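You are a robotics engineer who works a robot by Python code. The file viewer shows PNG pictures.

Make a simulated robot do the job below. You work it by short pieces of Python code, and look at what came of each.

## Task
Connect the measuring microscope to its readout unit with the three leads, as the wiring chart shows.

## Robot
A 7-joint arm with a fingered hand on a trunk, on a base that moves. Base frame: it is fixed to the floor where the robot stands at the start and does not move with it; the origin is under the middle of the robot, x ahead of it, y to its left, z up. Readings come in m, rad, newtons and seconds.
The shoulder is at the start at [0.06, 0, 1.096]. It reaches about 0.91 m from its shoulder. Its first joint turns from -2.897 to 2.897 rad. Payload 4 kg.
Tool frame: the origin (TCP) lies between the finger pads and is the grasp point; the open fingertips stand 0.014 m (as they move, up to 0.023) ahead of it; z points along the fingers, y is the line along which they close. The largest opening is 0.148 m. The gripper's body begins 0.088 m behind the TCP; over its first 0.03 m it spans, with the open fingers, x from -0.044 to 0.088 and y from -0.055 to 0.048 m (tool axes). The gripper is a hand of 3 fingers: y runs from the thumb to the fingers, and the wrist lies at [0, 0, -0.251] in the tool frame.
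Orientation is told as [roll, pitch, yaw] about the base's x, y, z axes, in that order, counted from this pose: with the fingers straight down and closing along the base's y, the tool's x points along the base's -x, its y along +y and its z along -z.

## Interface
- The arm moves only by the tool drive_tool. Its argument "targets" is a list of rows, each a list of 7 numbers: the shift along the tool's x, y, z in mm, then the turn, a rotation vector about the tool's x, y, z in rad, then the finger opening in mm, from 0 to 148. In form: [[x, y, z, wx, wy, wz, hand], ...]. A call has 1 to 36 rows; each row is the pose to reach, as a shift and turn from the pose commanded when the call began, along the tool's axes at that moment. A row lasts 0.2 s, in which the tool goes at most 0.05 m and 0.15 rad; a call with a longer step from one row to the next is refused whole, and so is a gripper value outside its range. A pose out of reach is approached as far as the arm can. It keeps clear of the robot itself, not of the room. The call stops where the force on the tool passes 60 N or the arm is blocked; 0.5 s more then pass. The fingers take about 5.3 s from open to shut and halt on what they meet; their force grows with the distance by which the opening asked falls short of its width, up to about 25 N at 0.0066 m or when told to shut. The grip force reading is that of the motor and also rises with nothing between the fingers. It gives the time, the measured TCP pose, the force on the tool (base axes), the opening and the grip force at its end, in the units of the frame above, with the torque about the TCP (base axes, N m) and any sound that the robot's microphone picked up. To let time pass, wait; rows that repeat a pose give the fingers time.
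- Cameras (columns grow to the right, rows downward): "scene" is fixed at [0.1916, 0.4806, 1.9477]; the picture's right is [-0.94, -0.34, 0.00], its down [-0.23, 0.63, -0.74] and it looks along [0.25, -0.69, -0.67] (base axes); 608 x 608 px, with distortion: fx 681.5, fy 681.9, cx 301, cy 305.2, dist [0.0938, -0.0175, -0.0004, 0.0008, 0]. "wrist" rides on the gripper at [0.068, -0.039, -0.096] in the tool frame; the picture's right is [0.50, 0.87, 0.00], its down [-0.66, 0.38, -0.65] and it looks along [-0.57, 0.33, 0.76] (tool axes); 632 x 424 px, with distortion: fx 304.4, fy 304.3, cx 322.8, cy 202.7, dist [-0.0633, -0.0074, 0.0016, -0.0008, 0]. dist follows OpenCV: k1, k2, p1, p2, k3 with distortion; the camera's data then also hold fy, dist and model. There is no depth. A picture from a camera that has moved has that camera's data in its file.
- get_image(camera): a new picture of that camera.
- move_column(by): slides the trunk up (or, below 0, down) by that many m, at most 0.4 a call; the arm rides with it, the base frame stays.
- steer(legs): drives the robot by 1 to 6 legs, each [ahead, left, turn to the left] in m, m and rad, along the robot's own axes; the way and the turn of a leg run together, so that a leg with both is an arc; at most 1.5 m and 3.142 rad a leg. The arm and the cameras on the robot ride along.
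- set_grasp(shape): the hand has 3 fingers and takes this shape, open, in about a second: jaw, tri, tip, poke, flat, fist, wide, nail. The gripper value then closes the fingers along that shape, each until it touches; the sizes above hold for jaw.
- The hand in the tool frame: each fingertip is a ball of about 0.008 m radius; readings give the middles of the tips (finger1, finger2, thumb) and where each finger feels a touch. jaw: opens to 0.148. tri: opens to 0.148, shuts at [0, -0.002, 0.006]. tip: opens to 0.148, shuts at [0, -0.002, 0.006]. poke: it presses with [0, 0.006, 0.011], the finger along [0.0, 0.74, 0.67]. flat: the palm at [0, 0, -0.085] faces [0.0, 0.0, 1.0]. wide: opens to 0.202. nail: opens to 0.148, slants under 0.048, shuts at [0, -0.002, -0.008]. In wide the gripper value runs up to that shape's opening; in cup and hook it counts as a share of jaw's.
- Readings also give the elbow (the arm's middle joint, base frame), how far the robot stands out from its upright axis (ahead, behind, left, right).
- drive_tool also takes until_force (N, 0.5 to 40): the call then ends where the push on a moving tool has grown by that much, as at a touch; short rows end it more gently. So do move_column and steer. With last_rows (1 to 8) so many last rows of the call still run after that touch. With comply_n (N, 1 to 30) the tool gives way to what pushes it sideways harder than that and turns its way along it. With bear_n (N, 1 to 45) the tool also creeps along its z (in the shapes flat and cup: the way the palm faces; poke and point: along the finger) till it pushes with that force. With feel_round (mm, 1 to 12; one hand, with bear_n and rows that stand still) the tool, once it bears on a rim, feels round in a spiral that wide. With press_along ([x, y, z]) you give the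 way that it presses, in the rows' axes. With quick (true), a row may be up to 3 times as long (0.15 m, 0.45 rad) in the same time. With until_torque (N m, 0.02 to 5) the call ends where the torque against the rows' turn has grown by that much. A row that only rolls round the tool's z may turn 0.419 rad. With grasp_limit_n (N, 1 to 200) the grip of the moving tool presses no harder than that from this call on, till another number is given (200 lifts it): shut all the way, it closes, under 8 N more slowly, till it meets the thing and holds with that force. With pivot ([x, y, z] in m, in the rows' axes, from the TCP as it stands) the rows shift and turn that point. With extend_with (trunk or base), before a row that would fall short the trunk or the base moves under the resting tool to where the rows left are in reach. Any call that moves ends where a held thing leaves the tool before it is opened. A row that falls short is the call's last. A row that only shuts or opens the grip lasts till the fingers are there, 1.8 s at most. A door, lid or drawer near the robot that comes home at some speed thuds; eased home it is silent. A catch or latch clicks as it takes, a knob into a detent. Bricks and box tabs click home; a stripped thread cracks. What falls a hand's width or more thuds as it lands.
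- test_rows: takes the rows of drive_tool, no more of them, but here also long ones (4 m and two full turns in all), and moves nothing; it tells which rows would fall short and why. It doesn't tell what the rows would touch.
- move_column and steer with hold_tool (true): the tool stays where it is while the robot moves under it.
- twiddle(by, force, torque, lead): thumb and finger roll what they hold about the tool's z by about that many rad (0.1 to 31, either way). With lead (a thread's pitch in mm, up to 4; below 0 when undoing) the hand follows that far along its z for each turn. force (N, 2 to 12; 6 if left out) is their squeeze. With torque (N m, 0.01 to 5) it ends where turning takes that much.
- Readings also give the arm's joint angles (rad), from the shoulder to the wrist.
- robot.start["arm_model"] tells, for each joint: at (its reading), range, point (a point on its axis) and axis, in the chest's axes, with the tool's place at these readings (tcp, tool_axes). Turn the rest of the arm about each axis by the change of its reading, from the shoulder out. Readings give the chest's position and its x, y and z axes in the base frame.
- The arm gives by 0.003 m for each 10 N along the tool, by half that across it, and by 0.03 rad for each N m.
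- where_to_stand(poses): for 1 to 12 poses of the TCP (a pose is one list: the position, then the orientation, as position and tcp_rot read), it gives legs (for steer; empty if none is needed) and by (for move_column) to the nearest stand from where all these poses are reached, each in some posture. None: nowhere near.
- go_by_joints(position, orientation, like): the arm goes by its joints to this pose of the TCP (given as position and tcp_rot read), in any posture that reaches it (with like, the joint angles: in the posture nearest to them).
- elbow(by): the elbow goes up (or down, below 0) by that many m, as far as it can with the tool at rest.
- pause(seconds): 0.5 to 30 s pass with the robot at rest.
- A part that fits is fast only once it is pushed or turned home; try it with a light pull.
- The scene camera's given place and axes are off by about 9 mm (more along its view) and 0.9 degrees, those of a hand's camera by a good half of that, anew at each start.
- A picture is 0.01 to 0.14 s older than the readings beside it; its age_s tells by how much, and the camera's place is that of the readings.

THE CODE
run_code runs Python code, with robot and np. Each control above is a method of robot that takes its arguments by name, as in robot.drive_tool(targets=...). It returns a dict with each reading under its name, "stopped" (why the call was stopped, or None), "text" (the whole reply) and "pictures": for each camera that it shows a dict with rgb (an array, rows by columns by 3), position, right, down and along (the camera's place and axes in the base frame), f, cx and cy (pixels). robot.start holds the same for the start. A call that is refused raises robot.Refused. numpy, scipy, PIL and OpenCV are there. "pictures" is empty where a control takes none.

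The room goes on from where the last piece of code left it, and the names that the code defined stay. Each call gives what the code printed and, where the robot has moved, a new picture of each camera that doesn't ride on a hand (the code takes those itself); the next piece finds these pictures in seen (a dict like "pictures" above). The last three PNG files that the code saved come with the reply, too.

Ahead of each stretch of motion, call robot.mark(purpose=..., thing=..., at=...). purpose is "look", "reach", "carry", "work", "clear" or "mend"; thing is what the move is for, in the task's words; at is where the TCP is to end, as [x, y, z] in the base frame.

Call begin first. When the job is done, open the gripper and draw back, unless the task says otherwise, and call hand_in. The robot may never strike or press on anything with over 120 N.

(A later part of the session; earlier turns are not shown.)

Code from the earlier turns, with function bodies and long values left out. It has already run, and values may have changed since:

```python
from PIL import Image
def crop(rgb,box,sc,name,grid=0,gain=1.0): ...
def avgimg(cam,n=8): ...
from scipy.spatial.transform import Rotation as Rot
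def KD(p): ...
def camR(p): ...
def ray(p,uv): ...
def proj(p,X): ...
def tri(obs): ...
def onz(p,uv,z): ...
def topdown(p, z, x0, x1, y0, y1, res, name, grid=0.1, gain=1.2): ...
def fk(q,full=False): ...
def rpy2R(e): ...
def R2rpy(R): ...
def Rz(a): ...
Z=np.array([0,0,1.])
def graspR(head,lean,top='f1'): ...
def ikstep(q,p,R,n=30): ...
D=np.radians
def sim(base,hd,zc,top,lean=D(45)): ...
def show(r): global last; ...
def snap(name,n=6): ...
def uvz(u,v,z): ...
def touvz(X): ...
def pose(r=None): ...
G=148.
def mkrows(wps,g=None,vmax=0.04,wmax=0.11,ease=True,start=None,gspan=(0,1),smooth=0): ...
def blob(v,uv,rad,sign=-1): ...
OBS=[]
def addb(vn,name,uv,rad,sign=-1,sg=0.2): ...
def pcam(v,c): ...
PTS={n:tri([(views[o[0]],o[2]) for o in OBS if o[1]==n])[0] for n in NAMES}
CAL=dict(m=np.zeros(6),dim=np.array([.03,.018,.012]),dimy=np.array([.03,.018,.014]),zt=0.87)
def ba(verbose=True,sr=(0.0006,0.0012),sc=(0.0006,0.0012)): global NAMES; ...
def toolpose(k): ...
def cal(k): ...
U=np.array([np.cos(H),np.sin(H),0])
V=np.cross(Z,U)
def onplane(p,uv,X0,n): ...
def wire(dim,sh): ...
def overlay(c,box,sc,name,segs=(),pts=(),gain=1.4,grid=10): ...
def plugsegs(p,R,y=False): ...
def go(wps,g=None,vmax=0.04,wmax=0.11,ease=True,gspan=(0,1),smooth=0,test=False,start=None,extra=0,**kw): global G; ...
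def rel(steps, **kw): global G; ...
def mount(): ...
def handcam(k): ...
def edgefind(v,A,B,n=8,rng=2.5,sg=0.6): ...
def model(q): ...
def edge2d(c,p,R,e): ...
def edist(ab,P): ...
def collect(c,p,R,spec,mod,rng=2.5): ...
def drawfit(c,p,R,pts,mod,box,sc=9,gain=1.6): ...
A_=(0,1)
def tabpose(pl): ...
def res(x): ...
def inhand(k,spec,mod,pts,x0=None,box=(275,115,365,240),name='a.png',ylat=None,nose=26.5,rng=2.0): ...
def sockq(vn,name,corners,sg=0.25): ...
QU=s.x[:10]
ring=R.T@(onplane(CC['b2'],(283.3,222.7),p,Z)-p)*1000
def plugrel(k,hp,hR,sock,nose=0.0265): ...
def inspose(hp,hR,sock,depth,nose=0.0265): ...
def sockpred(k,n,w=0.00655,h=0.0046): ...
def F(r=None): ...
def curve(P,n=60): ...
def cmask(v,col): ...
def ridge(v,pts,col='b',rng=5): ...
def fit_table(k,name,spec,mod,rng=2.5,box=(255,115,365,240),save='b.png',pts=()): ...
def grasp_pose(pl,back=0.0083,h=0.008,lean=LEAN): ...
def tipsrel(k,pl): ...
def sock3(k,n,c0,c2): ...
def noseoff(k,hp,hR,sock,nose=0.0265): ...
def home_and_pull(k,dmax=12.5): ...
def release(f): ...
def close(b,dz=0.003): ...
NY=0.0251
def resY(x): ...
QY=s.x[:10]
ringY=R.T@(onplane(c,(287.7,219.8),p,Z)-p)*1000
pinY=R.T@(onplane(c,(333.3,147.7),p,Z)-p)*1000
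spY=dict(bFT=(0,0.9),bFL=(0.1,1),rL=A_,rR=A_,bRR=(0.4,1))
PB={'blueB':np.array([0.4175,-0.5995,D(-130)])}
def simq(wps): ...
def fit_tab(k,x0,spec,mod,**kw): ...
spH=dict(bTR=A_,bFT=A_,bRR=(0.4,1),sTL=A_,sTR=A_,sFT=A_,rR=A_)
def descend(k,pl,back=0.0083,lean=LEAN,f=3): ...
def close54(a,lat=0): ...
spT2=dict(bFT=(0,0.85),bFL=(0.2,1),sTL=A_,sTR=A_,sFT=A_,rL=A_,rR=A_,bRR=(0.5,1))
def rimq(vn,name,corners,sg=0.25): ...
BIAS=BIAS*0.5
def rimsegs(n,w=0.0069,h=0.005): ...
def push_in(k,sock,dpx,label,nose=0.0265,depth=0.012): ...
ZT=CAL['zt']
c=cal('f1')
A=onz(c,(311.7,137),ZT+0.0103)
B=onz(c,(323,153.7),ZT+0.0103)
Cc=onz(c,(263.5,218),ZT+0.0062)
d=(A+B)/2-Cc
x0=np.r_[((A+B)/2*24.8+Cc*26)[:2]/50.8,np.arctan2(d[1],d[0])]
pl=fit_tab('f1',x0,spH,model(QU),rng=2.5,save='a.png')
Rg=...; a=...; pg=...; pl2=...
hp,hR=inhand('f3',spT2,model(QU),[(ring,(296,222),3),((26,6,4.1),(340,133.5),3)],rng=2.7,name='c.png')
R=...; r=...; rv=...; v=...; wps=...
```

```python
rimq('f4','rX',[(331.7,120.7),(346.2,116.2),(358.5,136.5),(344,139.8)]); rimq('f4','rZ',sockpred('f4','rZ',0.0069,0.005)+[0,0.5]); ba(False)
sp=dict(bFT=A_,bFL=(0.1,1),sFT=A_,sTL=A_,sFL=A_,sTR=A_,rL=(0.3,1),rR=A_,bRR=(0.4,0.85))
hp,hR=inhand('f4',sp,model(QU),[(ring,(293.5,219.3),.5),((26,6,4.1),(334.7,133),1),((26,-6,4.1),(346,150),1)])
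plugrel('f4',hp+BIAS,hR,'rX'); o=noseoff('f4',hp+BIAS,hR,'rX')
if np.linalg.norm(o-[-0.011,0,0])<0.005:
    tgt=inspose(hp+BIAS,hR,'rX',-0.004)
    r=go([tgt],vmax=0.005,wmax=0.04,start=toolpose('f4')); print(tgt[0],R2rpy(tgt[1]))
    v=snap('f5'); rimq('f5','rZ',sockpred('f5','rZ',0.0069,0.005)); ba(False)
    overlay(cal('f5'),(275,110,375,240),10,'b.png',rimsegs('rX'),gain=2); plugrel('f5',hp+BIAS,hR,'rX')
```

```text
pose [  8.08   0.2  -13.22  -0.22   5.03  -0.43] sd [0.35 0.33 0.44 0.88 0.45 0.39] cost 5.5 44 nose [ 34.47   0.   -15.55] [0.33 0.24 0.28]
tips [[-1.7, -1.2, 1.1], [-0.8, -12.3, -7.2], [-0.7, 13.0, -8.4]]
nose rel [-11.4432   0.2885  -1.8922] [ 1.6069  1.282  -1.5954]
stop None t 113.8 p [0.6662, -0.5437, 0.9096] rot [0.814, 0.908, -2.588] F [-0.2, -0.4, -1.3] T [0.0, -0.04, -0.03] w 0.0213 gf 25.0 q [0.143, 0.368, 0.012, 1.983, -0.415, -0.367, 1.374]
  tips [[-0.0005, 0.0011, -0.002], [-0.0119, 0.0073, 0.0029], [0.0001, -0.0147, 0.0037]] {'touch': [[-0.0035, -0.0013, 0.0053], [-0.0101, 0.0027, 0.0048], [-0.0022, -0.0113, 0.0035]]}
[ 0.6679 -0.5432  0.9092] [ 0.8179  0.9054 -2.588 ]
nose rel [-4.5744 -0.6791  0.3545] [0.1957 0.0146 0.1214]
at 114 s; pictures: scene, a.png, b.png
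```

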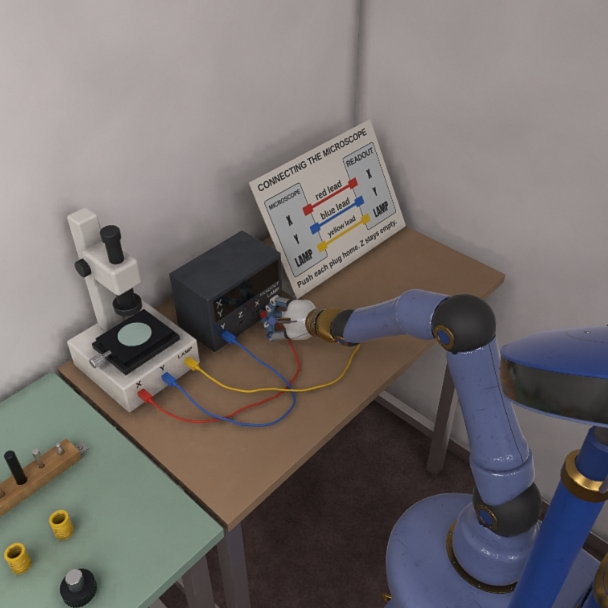

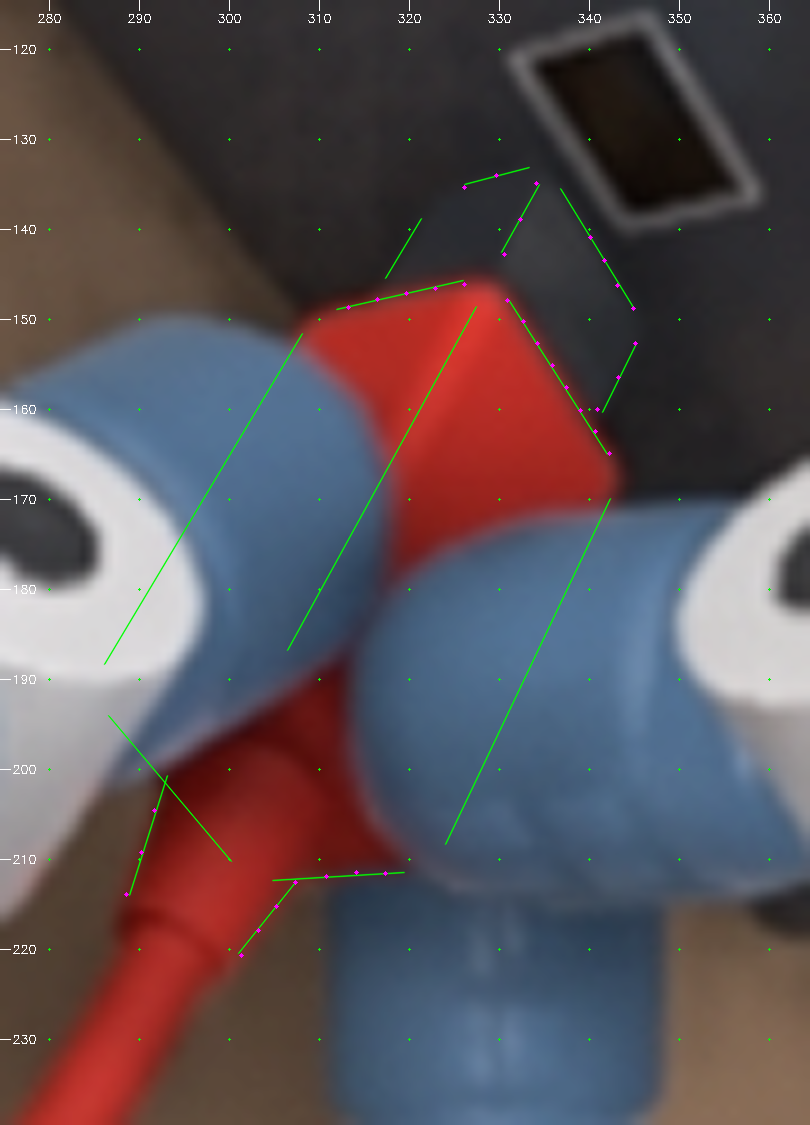

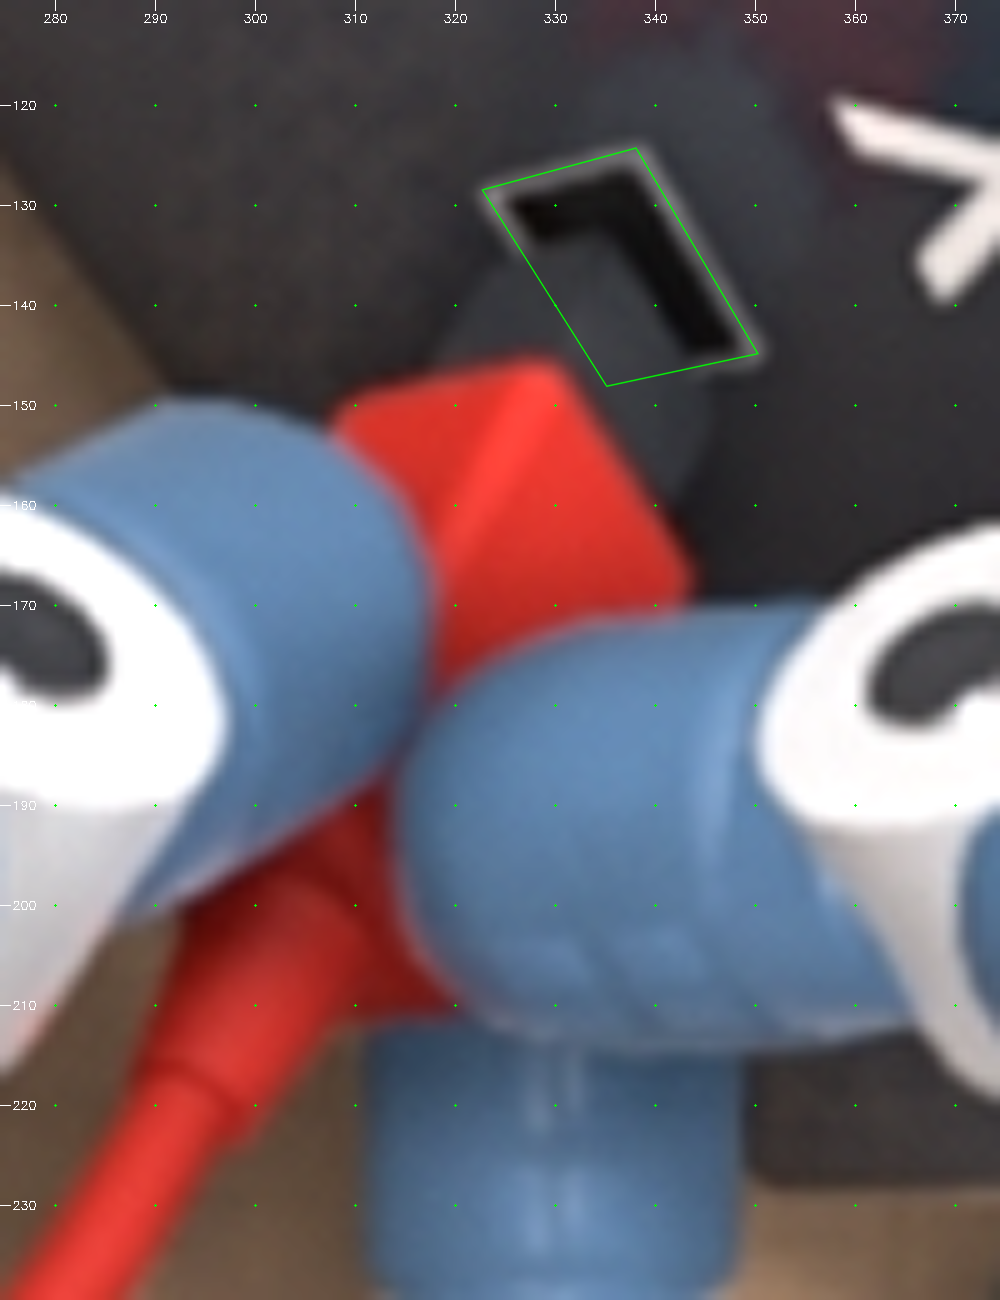

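```python
def home_and_pull(k,dmax=12.5):
    r=rel([(U*d/1000,G) for d in np.linspace(2,dmax,7)],until_force=20); f=F()[0]; print(f)
    snap(k+'h',3)
    if 'heard' in r:
        back=-f[0]*0.45+2.1
        r=rel([(-U*back*s/1000,G) for s in [.4,.75,1,1]]); f=F()[0]; print(f)
    v=snap(k); crop(v['rgb'],(275,95,385,240),6,'b.png',10,2); return f
o=push_in('f5','rX',(0,0.4),'red lead, push into readout X')
if o[0]>0.0035:
    f=home_and_pull('f7',18.5-o[0]*1000); plugrel('f7',hp+BIAS,hR,'rX')
```

```text
[-4.4465 -0.6177  0.3123]
stop stopped in row 8: the force on the tool changed by as much as was asked; the commanded pose now lies on the row's line, as far along as the tool got t 115.8 p [0.6752, -0.5479, 0.9096] rot [0.814, 0.908, -2.59] F [-0.1, 0.9, -0.3] T [-0.01, 0.0, 0.02] w 0.0216 gf 25.7 q [0.147, 0.389, 0.019, 1.944, -0.417, -0.347, 1.377]
  tips [[0.0006, 0.0009, -0.002], [-0.0119, 0.0073, 0.0029], [0.0003, -0.0145, 0.0036]] {'touch': [[-0.0041, 0.0007, 0.0033], [-0.0103, 0.0029, 0.004], [-0.002, -0.0111, 0.0029]]}
(array([-0.4,  0.8, -0.3]), array([-0.01, -0.  ,  0.02]))
[ 5.7109 -0.0503  0.2625]
stop None t 117.8 p [0.6814, -0.5504, 0.9106] rot [0.807, 0.906, -2.597] F [-11.0, 7.6, 1.5] T [0.05, 0.09, 0.05] w 0.0223 gf 24.4 q [0.155, 0.408, 0.033, 1.911, -0.429, -0.328, 1.388]
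  tips [[0.0006, 0.0009, -0.002], [-0.0119, 0.0073, 0.0029], [0.0003, -0.0145, 0.0036]] {'touch': [[-0.0027, -0.0013, 0.0041], [-0.0098, 0.0027, 0.0032], [-0.0021, -0.0111, 0.003]], 'heard': 'snap'}
[-13.1   2.8   1.5]
stop None t 119.0 p [0.6805, -0.5499, 0.9096] rot [0.812, 0.91, -2.588] F [2.8, -0.8, -0.7] T [-0.03, 0.0, -0.04] w 0.0218 gf 24.6 q [0.147, 0.4, 0.024, 1.927, -0.415, -0.34, 1.375]
  tips [[0.0006, 0.0009, -0.002], [-0.0119, 0.0073, 0.0029], [0.0002, -0.015, 0.0035]] {'touch': [[-0.0052, -0.0005, 0.0021], [-0.0096, 0.0033, 0.0028], [-0.0016, -0.0107, 0.0028]]}
[ 2.9  0.3 -0.7]
nose rel [11.4652  0.2574  0.307 ] [0.3018 0.0147 0.1582]
at 119 s; pictures: scene, a.png, b.png
```

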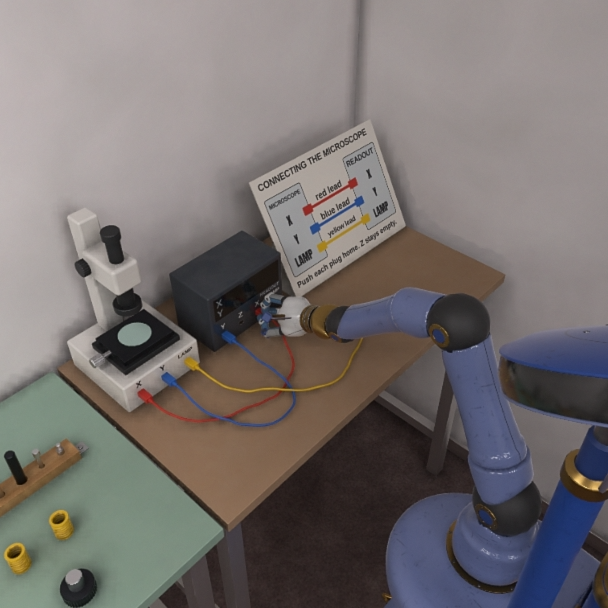

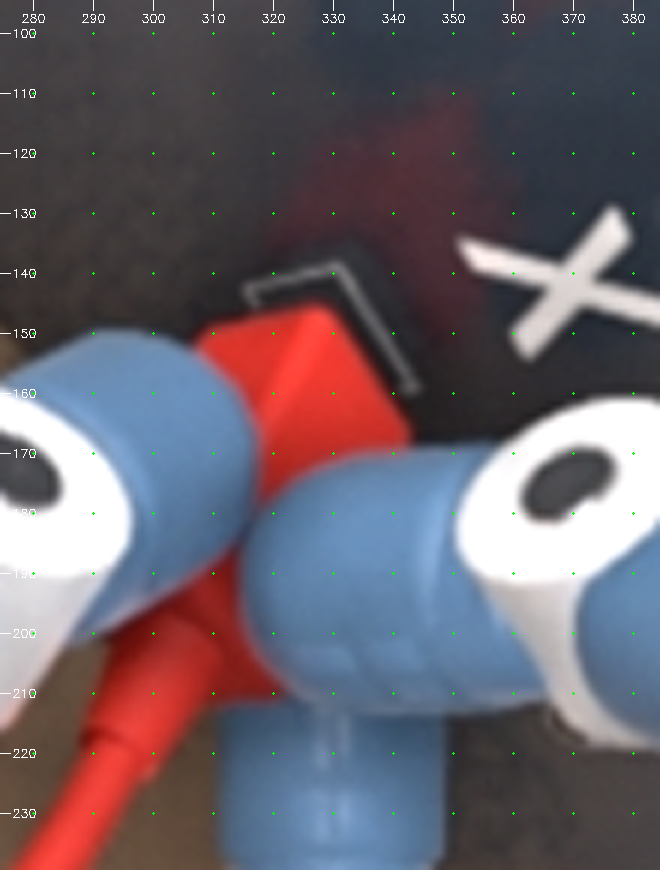

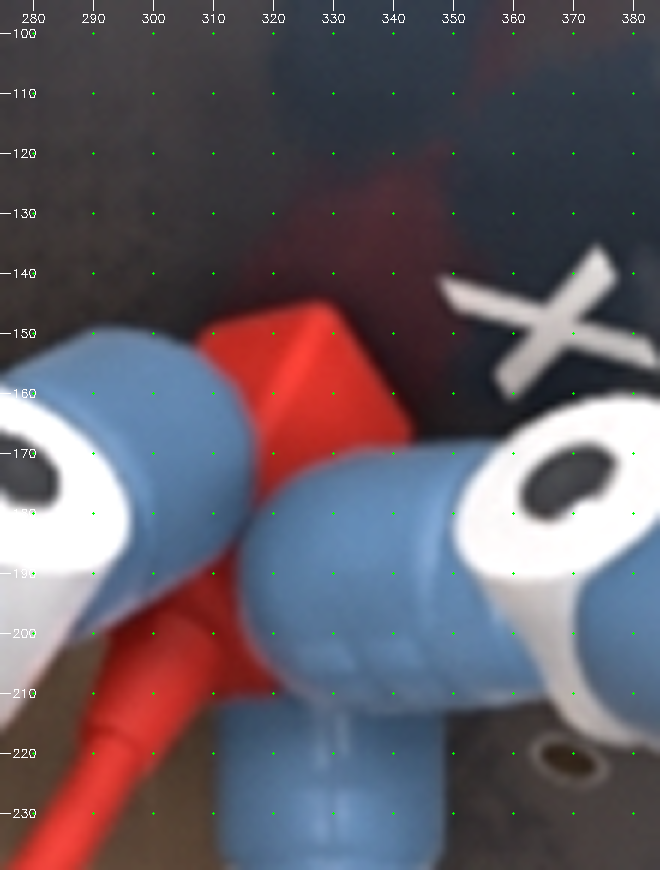

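```python
addb('f7','rL',(369.3,221),8,sg=0.4)
p,R=pose(); robot.mark(purpose='clear',thing='red lead, readout plug',at=(p-U*0.04+Z*0.035).tolist())
r=release(f); v=snap('f8'); crop(v['rgb'],(0,0,632,424),2,'c.png',50,1.4)
PB['yelB']=np.array([0.458,-0.6605,D(-93)])
pg,Rg,a=grasp_pose(PB['yelB'])
p,R=pose(); rv=Rot.from_matrix(Rg@R.T).as_rotvec()
wps=[(pg+Z*0.055,Rg),(pg+Z*0.02,Rg,0.014)]
robot.mark(purpose='reach',thing='yellow lead, readout plug',at=pg.tolist())
r=go(wps,wmax=0.12); print(pg+Z*0.02,R2rpy(Rg))
v=snap('g1'); c=cal('g1'); crop(v['rgb'],(0,0,632,424),2,'a.png',50,1.2)
Image.fromarray(drawfit(c,*tabpose(PB['yelB']),{},model(QY),(255,115,365,240),8)).save('b.png')
```

```text
stop None t 121.2 p [0.6421, -0.5325, 0.9453] rot [0.812, 0.91, -2.588] F [0.6, -0.4, 0.2] T [0.0, -0.03, 0.0] w 0.0304 gf 0.0 q [0.211, 0.243, 0.079, 2.04, -0.49, -0.3, 1.442]
  tips [[0.0185, 0.0112, 0.0056], [-0.0186, 0.0113, 0.0058], [0.0001, -0.0235, 0.0066]] {}
stop None t 124.5 p [0.4587, -0.653, 0.897] rot [0.718, 0.847, 2.38] F [0.0, 0.2, -0.7] T [-0.01, 0.01, 0.01] w 0.0303 gf 0.1 q [-0.574, 0.469, -0.789, 1.97, 1.976, -0.649, -0.042]
  tips [[0.0199, 0.0116, 0.0062], [-0.0203, 0.011, 0.0059], [0.0001, -0.0235, 0.0066]] {}
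[ 0.4584 -0.6527  0.8977] [0.7137 0.8481 2.3755]
at 124 s; pictures: scene, c.png, a.png, b.png
```

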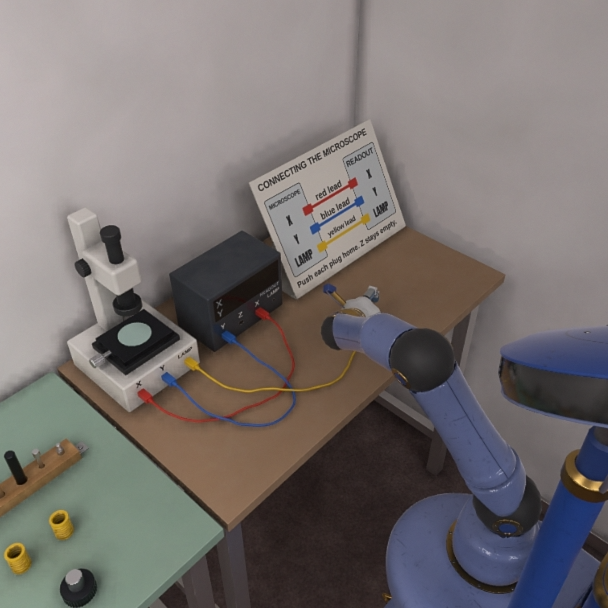

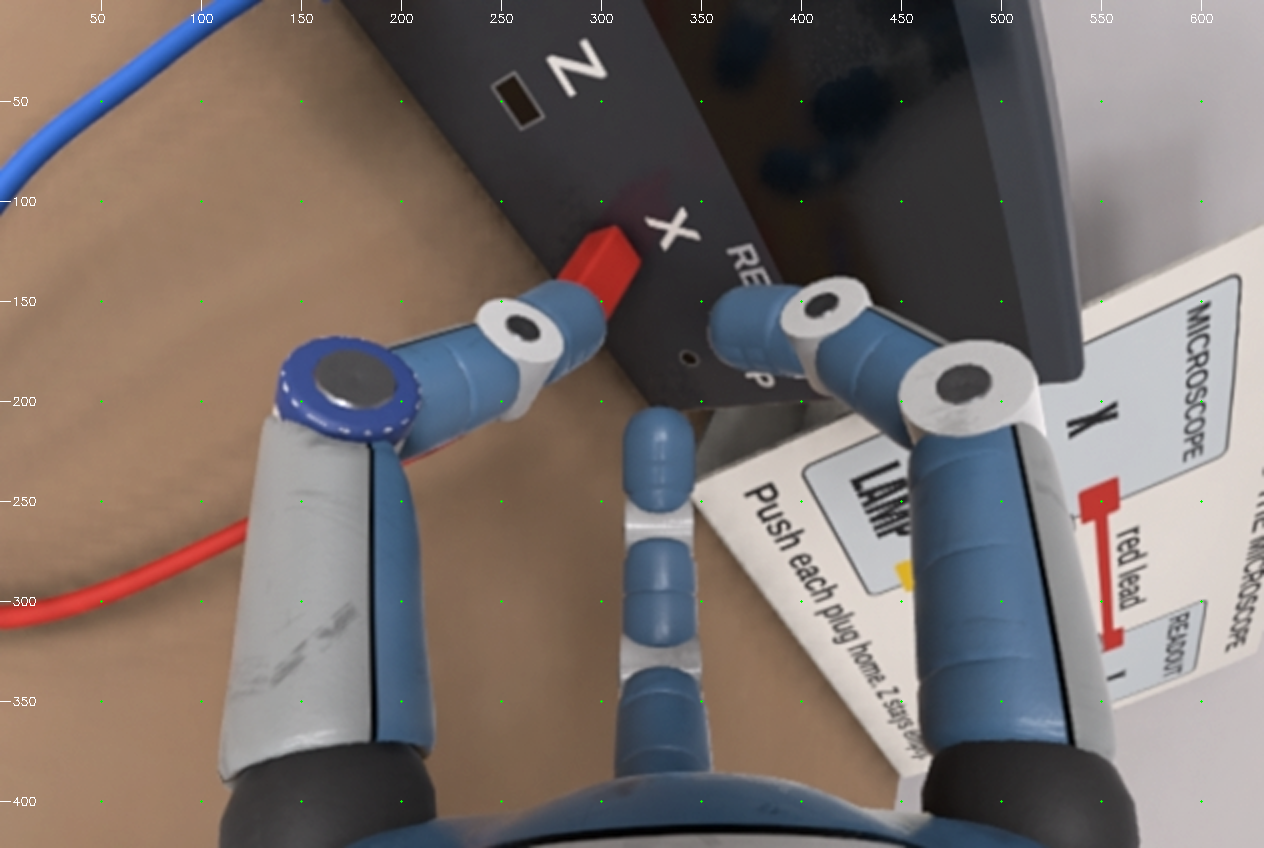

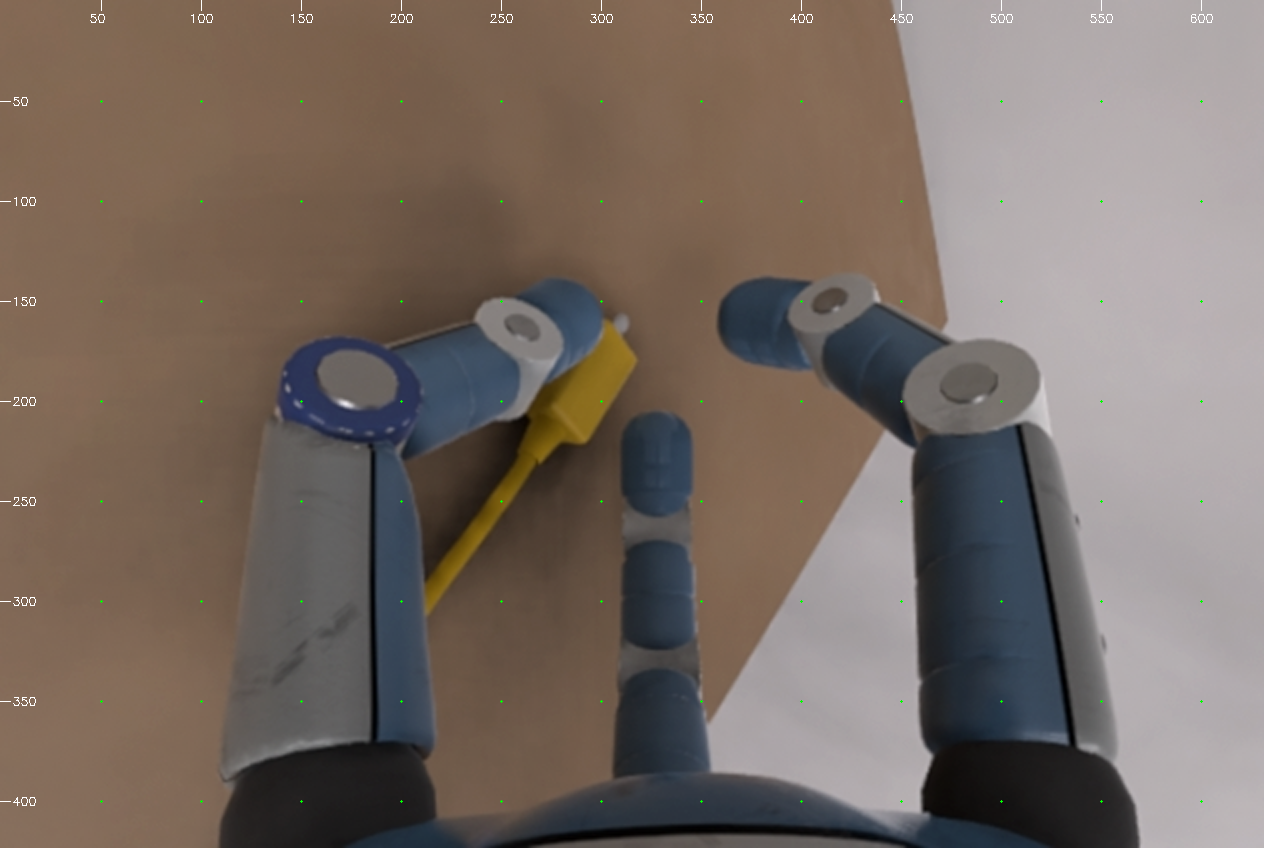

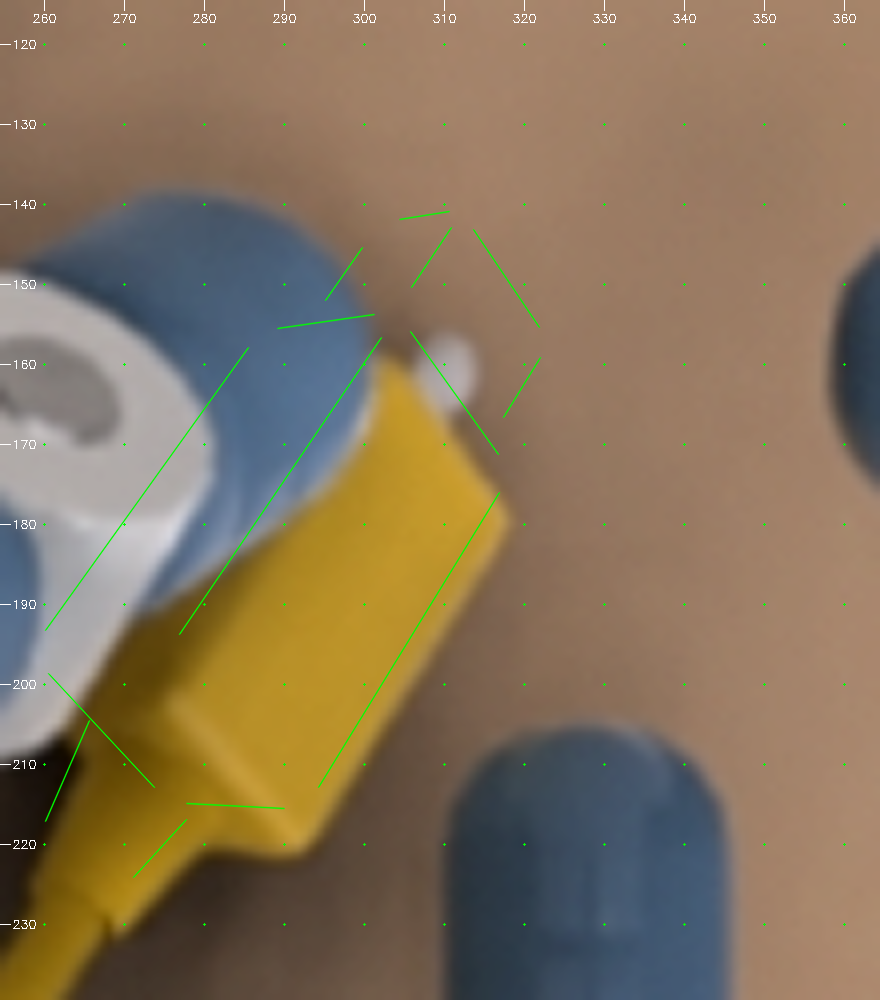

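```python
rimq('f8','rZ',sockpred('f8','rZ',0.0069,0.005)); addb('f8','rL',(344,178.5),6,sg=0.4); ba(False); ZT=CAL['zt']; print(touvz(PTS['rL']))
c=cal('g1'); A=onz(c,(310.5,160),ZT+0.0062);Cc=onz(c,(263.7,228.3),ZT+0.0062); d=A-Cc; x0=np.r_[(A*24.7+Cc*23.2)[:2]/47.9,np.arctan2(d[1],d[0])]; print(x0,np.linalg.norm(d[:2]))
spYT=dict(bTR=A_,bFT=A_,bRR=(0.4,1),rR=A_)
pl=fit_tab('g1',x0,spYT,model(QY),rng=2.5,save='a.png'); tipsrel('g1',pl)
if np.linalg.norm(pl[:2]-x0[:2])<0.001:
    pg,Rg,a=descend('g1',pl); print(pg)
    v=snap('g2'); pl2=fit_tab('g2',pl,dict(spYT,bFL=(0.3,1),rL=A_),model(QY),rng=3.5); tipsrel('g2',pl2)
```

```text
[ 0.8638 -0.2994  0.897 ]
[ 0.456  -0.658  -1.6457] 0.048128192300683666
tmp moved [-0.0308 -0.1799] 0.42666638560879194 cost 1.5 30
tips in plug frame [[12.6, 3.3, 54.2], [-4.8, -16.7, 24.0], [-4.7, 23.4, 23.9]]
stop stopped in row 7: the force on the tool changed by as much as was asked; the commanded pose now lies on the row's line, as far along as the tool got t 126.5 p [0.456, -0.6497, 0.8819] rot [0.719, 0.851, 2.363] F [-0.8, -0.1, 0.5] T [-0.01, 0.0, -0.01] w 0.0314 gf 0.1 q [-0.579, 0.503, -0.785, 1.988, 1.967, -0.644, 0.017]
  tips [[0.0199, 0.0116, 0.0062], [-0.0203, 0.011, 0.0059], [0.0001, -0.0235, 0.0066]] {'touch': [None, None, [-0.0051, -0.0252, 0.0153]], 'stopped in row 7': "the force on the tool changed by as much as was asked; the commanded pose now lies on the row's line, as far along as the tool got"}
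[ 0.4565 -0.6504  0.8776]
tmp moved [-0.6778 -0.3793] -0.17926911660714873 cost 10.3 39
tips in plug frame [[8.3, 0.4, 39.2], [-9.4, -19.3, 8.9], [-8.6, 20.8, 8.9]]
at 126 s; pictures: scene, a.png, b.png
```

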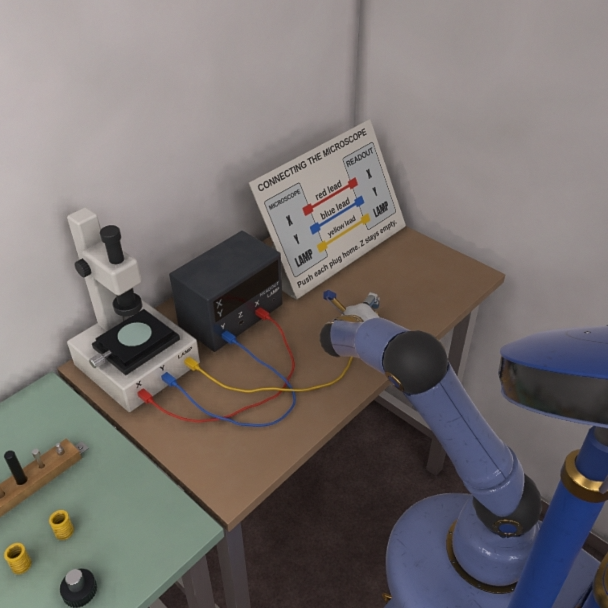

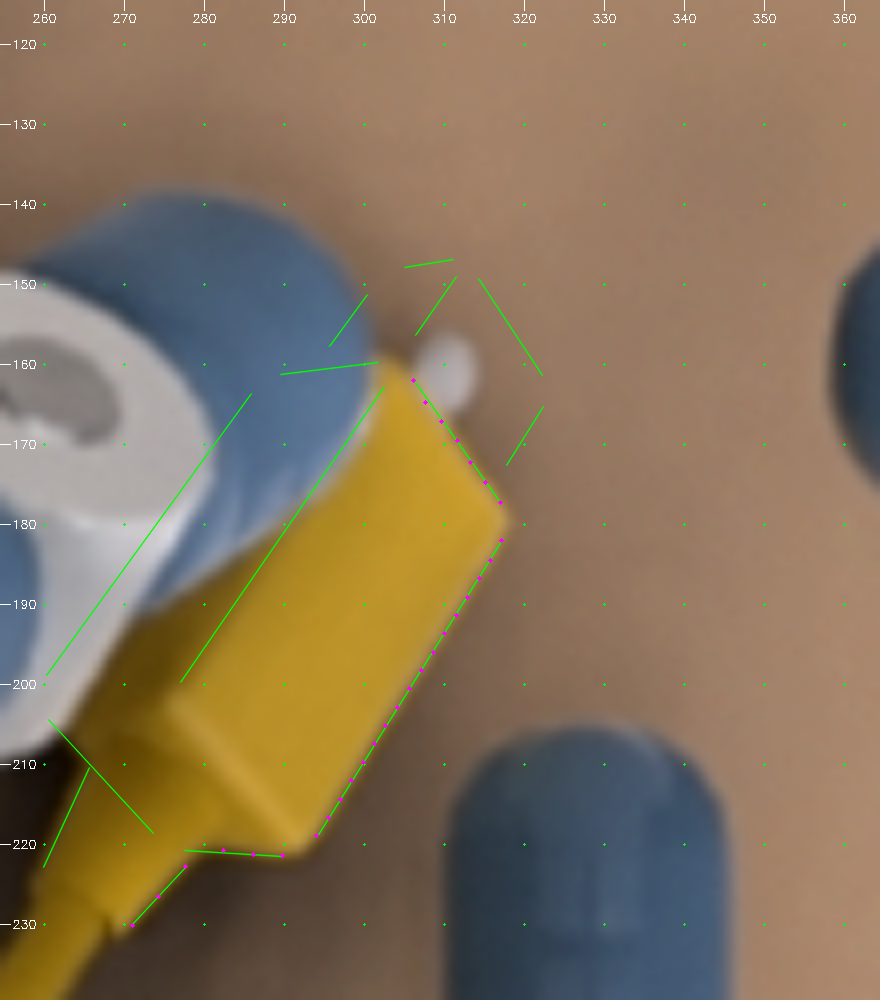

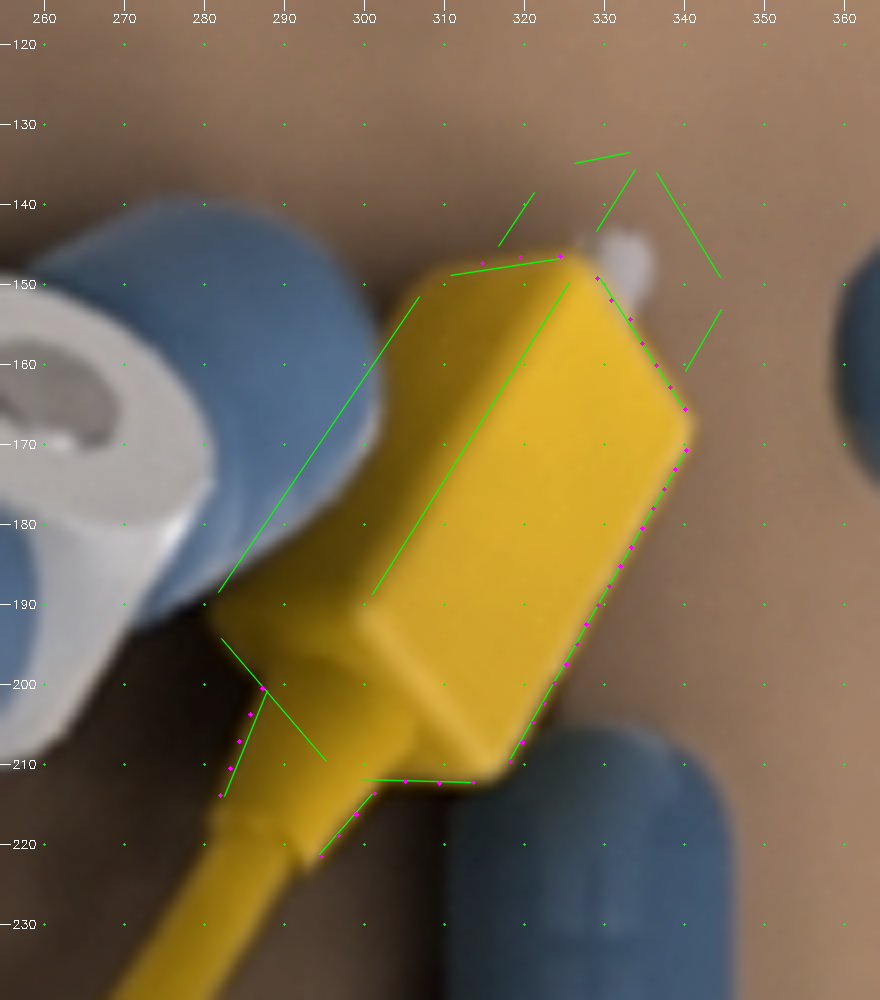

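```python
r=close(a*0.0007-np.cross(Z,a)*0.0003,0.0033); v=snap('g3'); tipsrel('g3',pl2)
hp,hR=inhand('g3',dict(bFT=(0,0.85),bFL=(0.2,1),rL=A_,rR=A_,bRR=(0.5,1)),model(QY),[(ringY,(296,221.7),3),(pinY,(337.5,146.5),3)],rng=2.7,name='c.png',nose=25.1)
if all(t is not None for t in r['touch']) and 0.014<r['grip_width']<0.025 and np.linalg.norm(hp-[0.007,0,-0.0105])<0.003:
    p,R=pose()
    hR2=Rot.from_euler('xyz',[-0.5,5.5,0.3],degrees=True).as_matrix(); hp2=np.array([0.0076,0,-0.0128])
    tgt=inspose(hp2,hR2,'rL',-0.010,NY)
    wps=[(p+Z*0.035+V*0.008,R,0.015),(uvz(0.795,-0.31,0.914),tgt[1],0.022),(tgt[0],tgt[1],0.012)]
    robot.mark(purpose='carry',thing='yellow lead, to readout LAMP',at=tgt[0].tolist())
    r=go(wps,wmax=0.11,start=toolpose('g3')); print(tgt[0],R2rpy(tgt[1]),r['elbow'])
    v=snap('g4'); crop(v['rgb'],(0,0,632,424),2,'a.png',50,1.4); crop(v['rgb'],(275,100,375,240),10,'b.png',10,1.7); print(proj(cal('g4'),PTS['rL']))
```

```text
stop None t 127.9 p [0.457, -0.6499, 0.8791] rot [0.719, 0.851, 2.363] F [0.3, 0.4, 0.9] T [-0.05, 0.01, 0.0] w 0.0221 gf 17.1 q [-0.579, 0.508, -0.785, 1.99, 1.963, -0.639, 0.026]
  tips [[0.0035, 0.0017, -0.001], [-0.0101, 0.0081, 0.003], [-0.0001, -0.0166, 0.004]] {'touch': [[-0.002, 0.0033, 0.0065], [-0.0076, 0.0047, 0.0027], [-0.0015, -0.0109, 0.0042]]}
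tips in plug frame [[-7.9, 1.7, 23.4], [-8.7, -10.6, 14.0], [-9.7, 15.8, 10.3]]
pose [  6.78   0.96 -10.12  -5.3    4.65   0.12] sd [0.44 0.42 0.55 1.66 0.92 0.8 ] cost 5.2 30 nose [ 31.8    1.01 -12.16] [0.46 0.34 0.4 ]
tips [[1.1, 0.3, 3.9], [0.2, -12.1, -5.6], [-0.7, 14.3, -9.3]]
stop None t 132.3 p [0.6415, -0.5909, 0.9074] rot [0.815, 0.915, -2.605] F [-0.2, 1.2, -0.3] T [-0.02, -0.02, 0.01] w 0.0222 gf 19.4 q [0.271, 0.386, 0.017, 1.963, -0.649, -0.408, 1.548]
  tips [[0.0014, 0.0011, -0.0016], [-0.0121, 0.0071, 0.0023], [-0.0001, -0.0166, 0.004]] {'touch': [[-0.0039, 0.0002, 0.0047], [-0.0092, 0.0031, 0.0037], [-0.0019, -0.0111, 0.0033]]}
[ 0.644  -0.5893  0.909 ] [ 0.8228  0.9151 -2.5969] [0.2269, -0.3474, 1.2146]
[[341.8544 129.5537]]
at 132 s; pictures: scene, c.png, a.png, b.png
```

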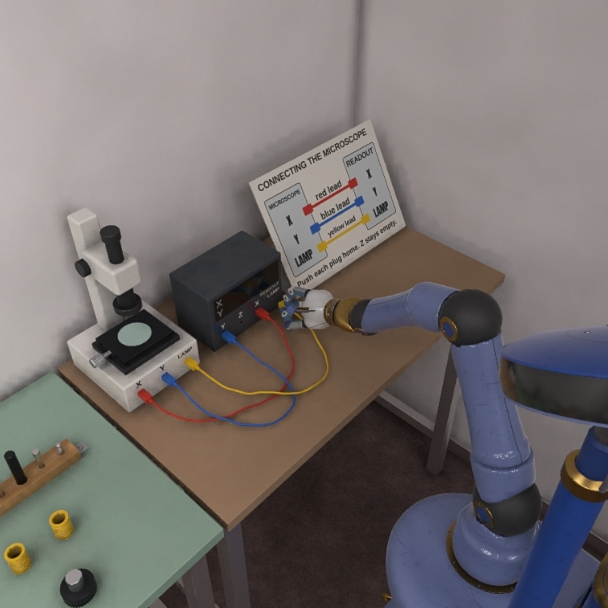

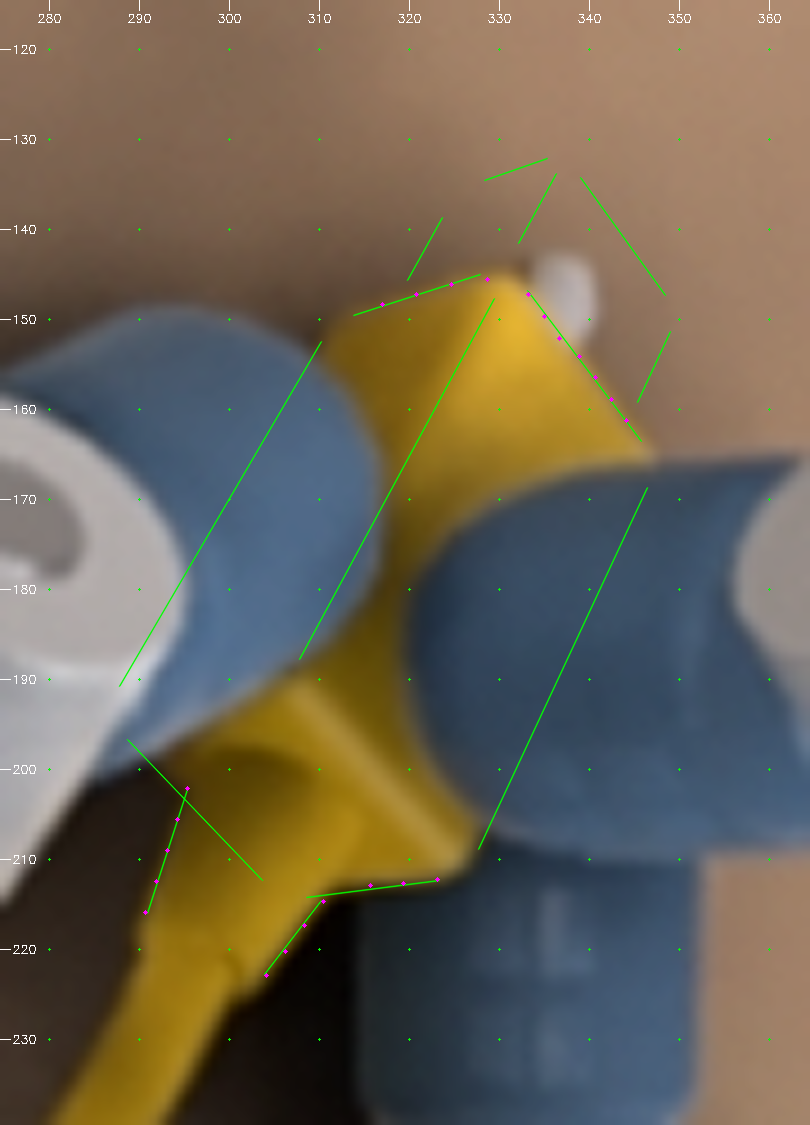

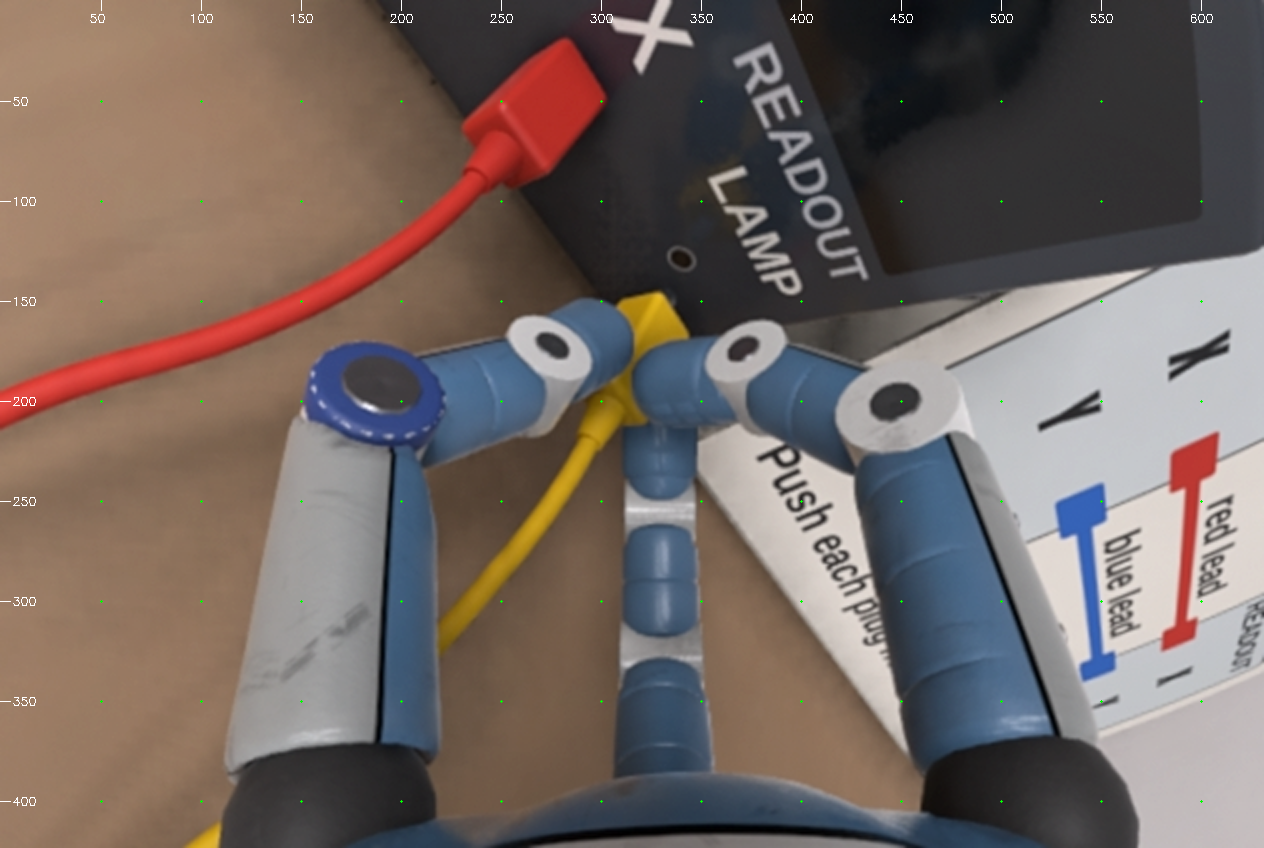

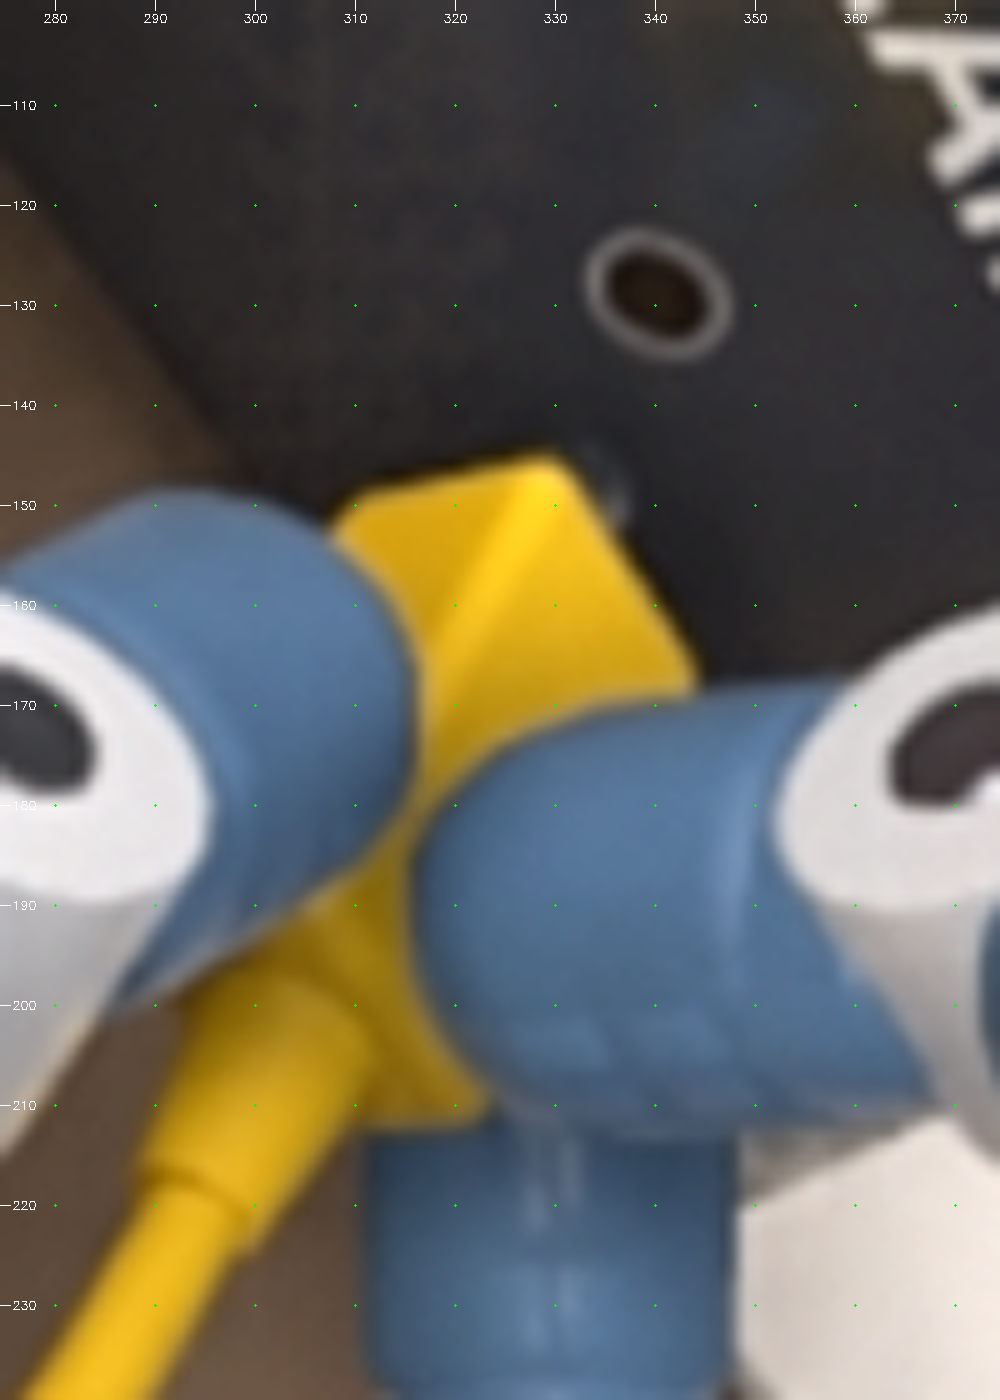

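```python
OBS.append(('g4','rL',np.array([340.2,128.8]),0.25)); ba(False)
hp,hR=inhand('g4',spY,model(QY),[(ringY,(294.2,220.5),.5),(pinY,(333.7,146.7),1.5)],nose=25.1)
plugrel('g4',hp+BIAS,hR,'rL',NY); o=noseoff('g4',hp+BIAS,hR,'rL',NY)
if np.linalg.norm(o-[-0.011,0,0])<0.005:
    tgt=inspose(hp+BIAS,hR,'rL',-0.004,NY)
    r=go([tgt],vmax=0.005,wmax=0.04,start=toolpose('g4')); print(tgt[0],R2rpy(tgt[1]))
    v=snap('g5'); overlay(cal('g5'),(275,110,375,240),10,'b.png',pts=[PTS['rL']+0.0039*(V*np.cos(t)+Z*np.sin(t)) for t in np.arange(0,6.28,0.785)],gain=1.8); print(proj(cal('g5'),PTS['rL']))
    plugrel('g5',hp+BIAS,hR,'rL',NY)
```

```text
pose [  8.19  -0.18 -13.04  -0.23   4.29   0.46] sd [0.66 0.65 0.84 1.26 1.21 1.02] cost 7.4 31 nose [ 33.22   0.02 -14.92] [0.69 0.35 0.44]
tips [[-0.5, -0.3, 2.3], [-1.5, -12.2, -7.2], [-0.7, 14.3, -9.3]]
nose rel [-10.1511  -2.033   -0.7933] [ 0.4403 -1.0136  0.0601]
stop None t 133.4 p [0.6485, -0.5902, 0.9095] rot [0.798, 0.905, -2.618] F [0.0, 0.2, -1.3] T [-0.04, -0.02, 0.03] w 0.0223 gf 22.8 q [0.269, 0.389, 0.031, 1.937, -0.663, -0.367, 1.566]
  tips [[0.0005, 0.0013, -0.002], [-0.0121, 0.0071, 0.0023], [-0.0001, -0.0147, 0.0042]] {'touch': [[-0.0032, 0.0002, 0.0059], [-0.0089, 0.003, 0.0034], [-0.0024, -0.0109, 0.0039]]}
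[ 0.6495 -0.5915  0.909 ] [ 0.7997  0.8988 -2.6177]
[[337.6896 139.6886]]
nose rel [-4.934   0.8539  0.6131] [ 0.2976 -0.1318  0.0385]
at 133 s; pictures: scene, a.png, b.png
```

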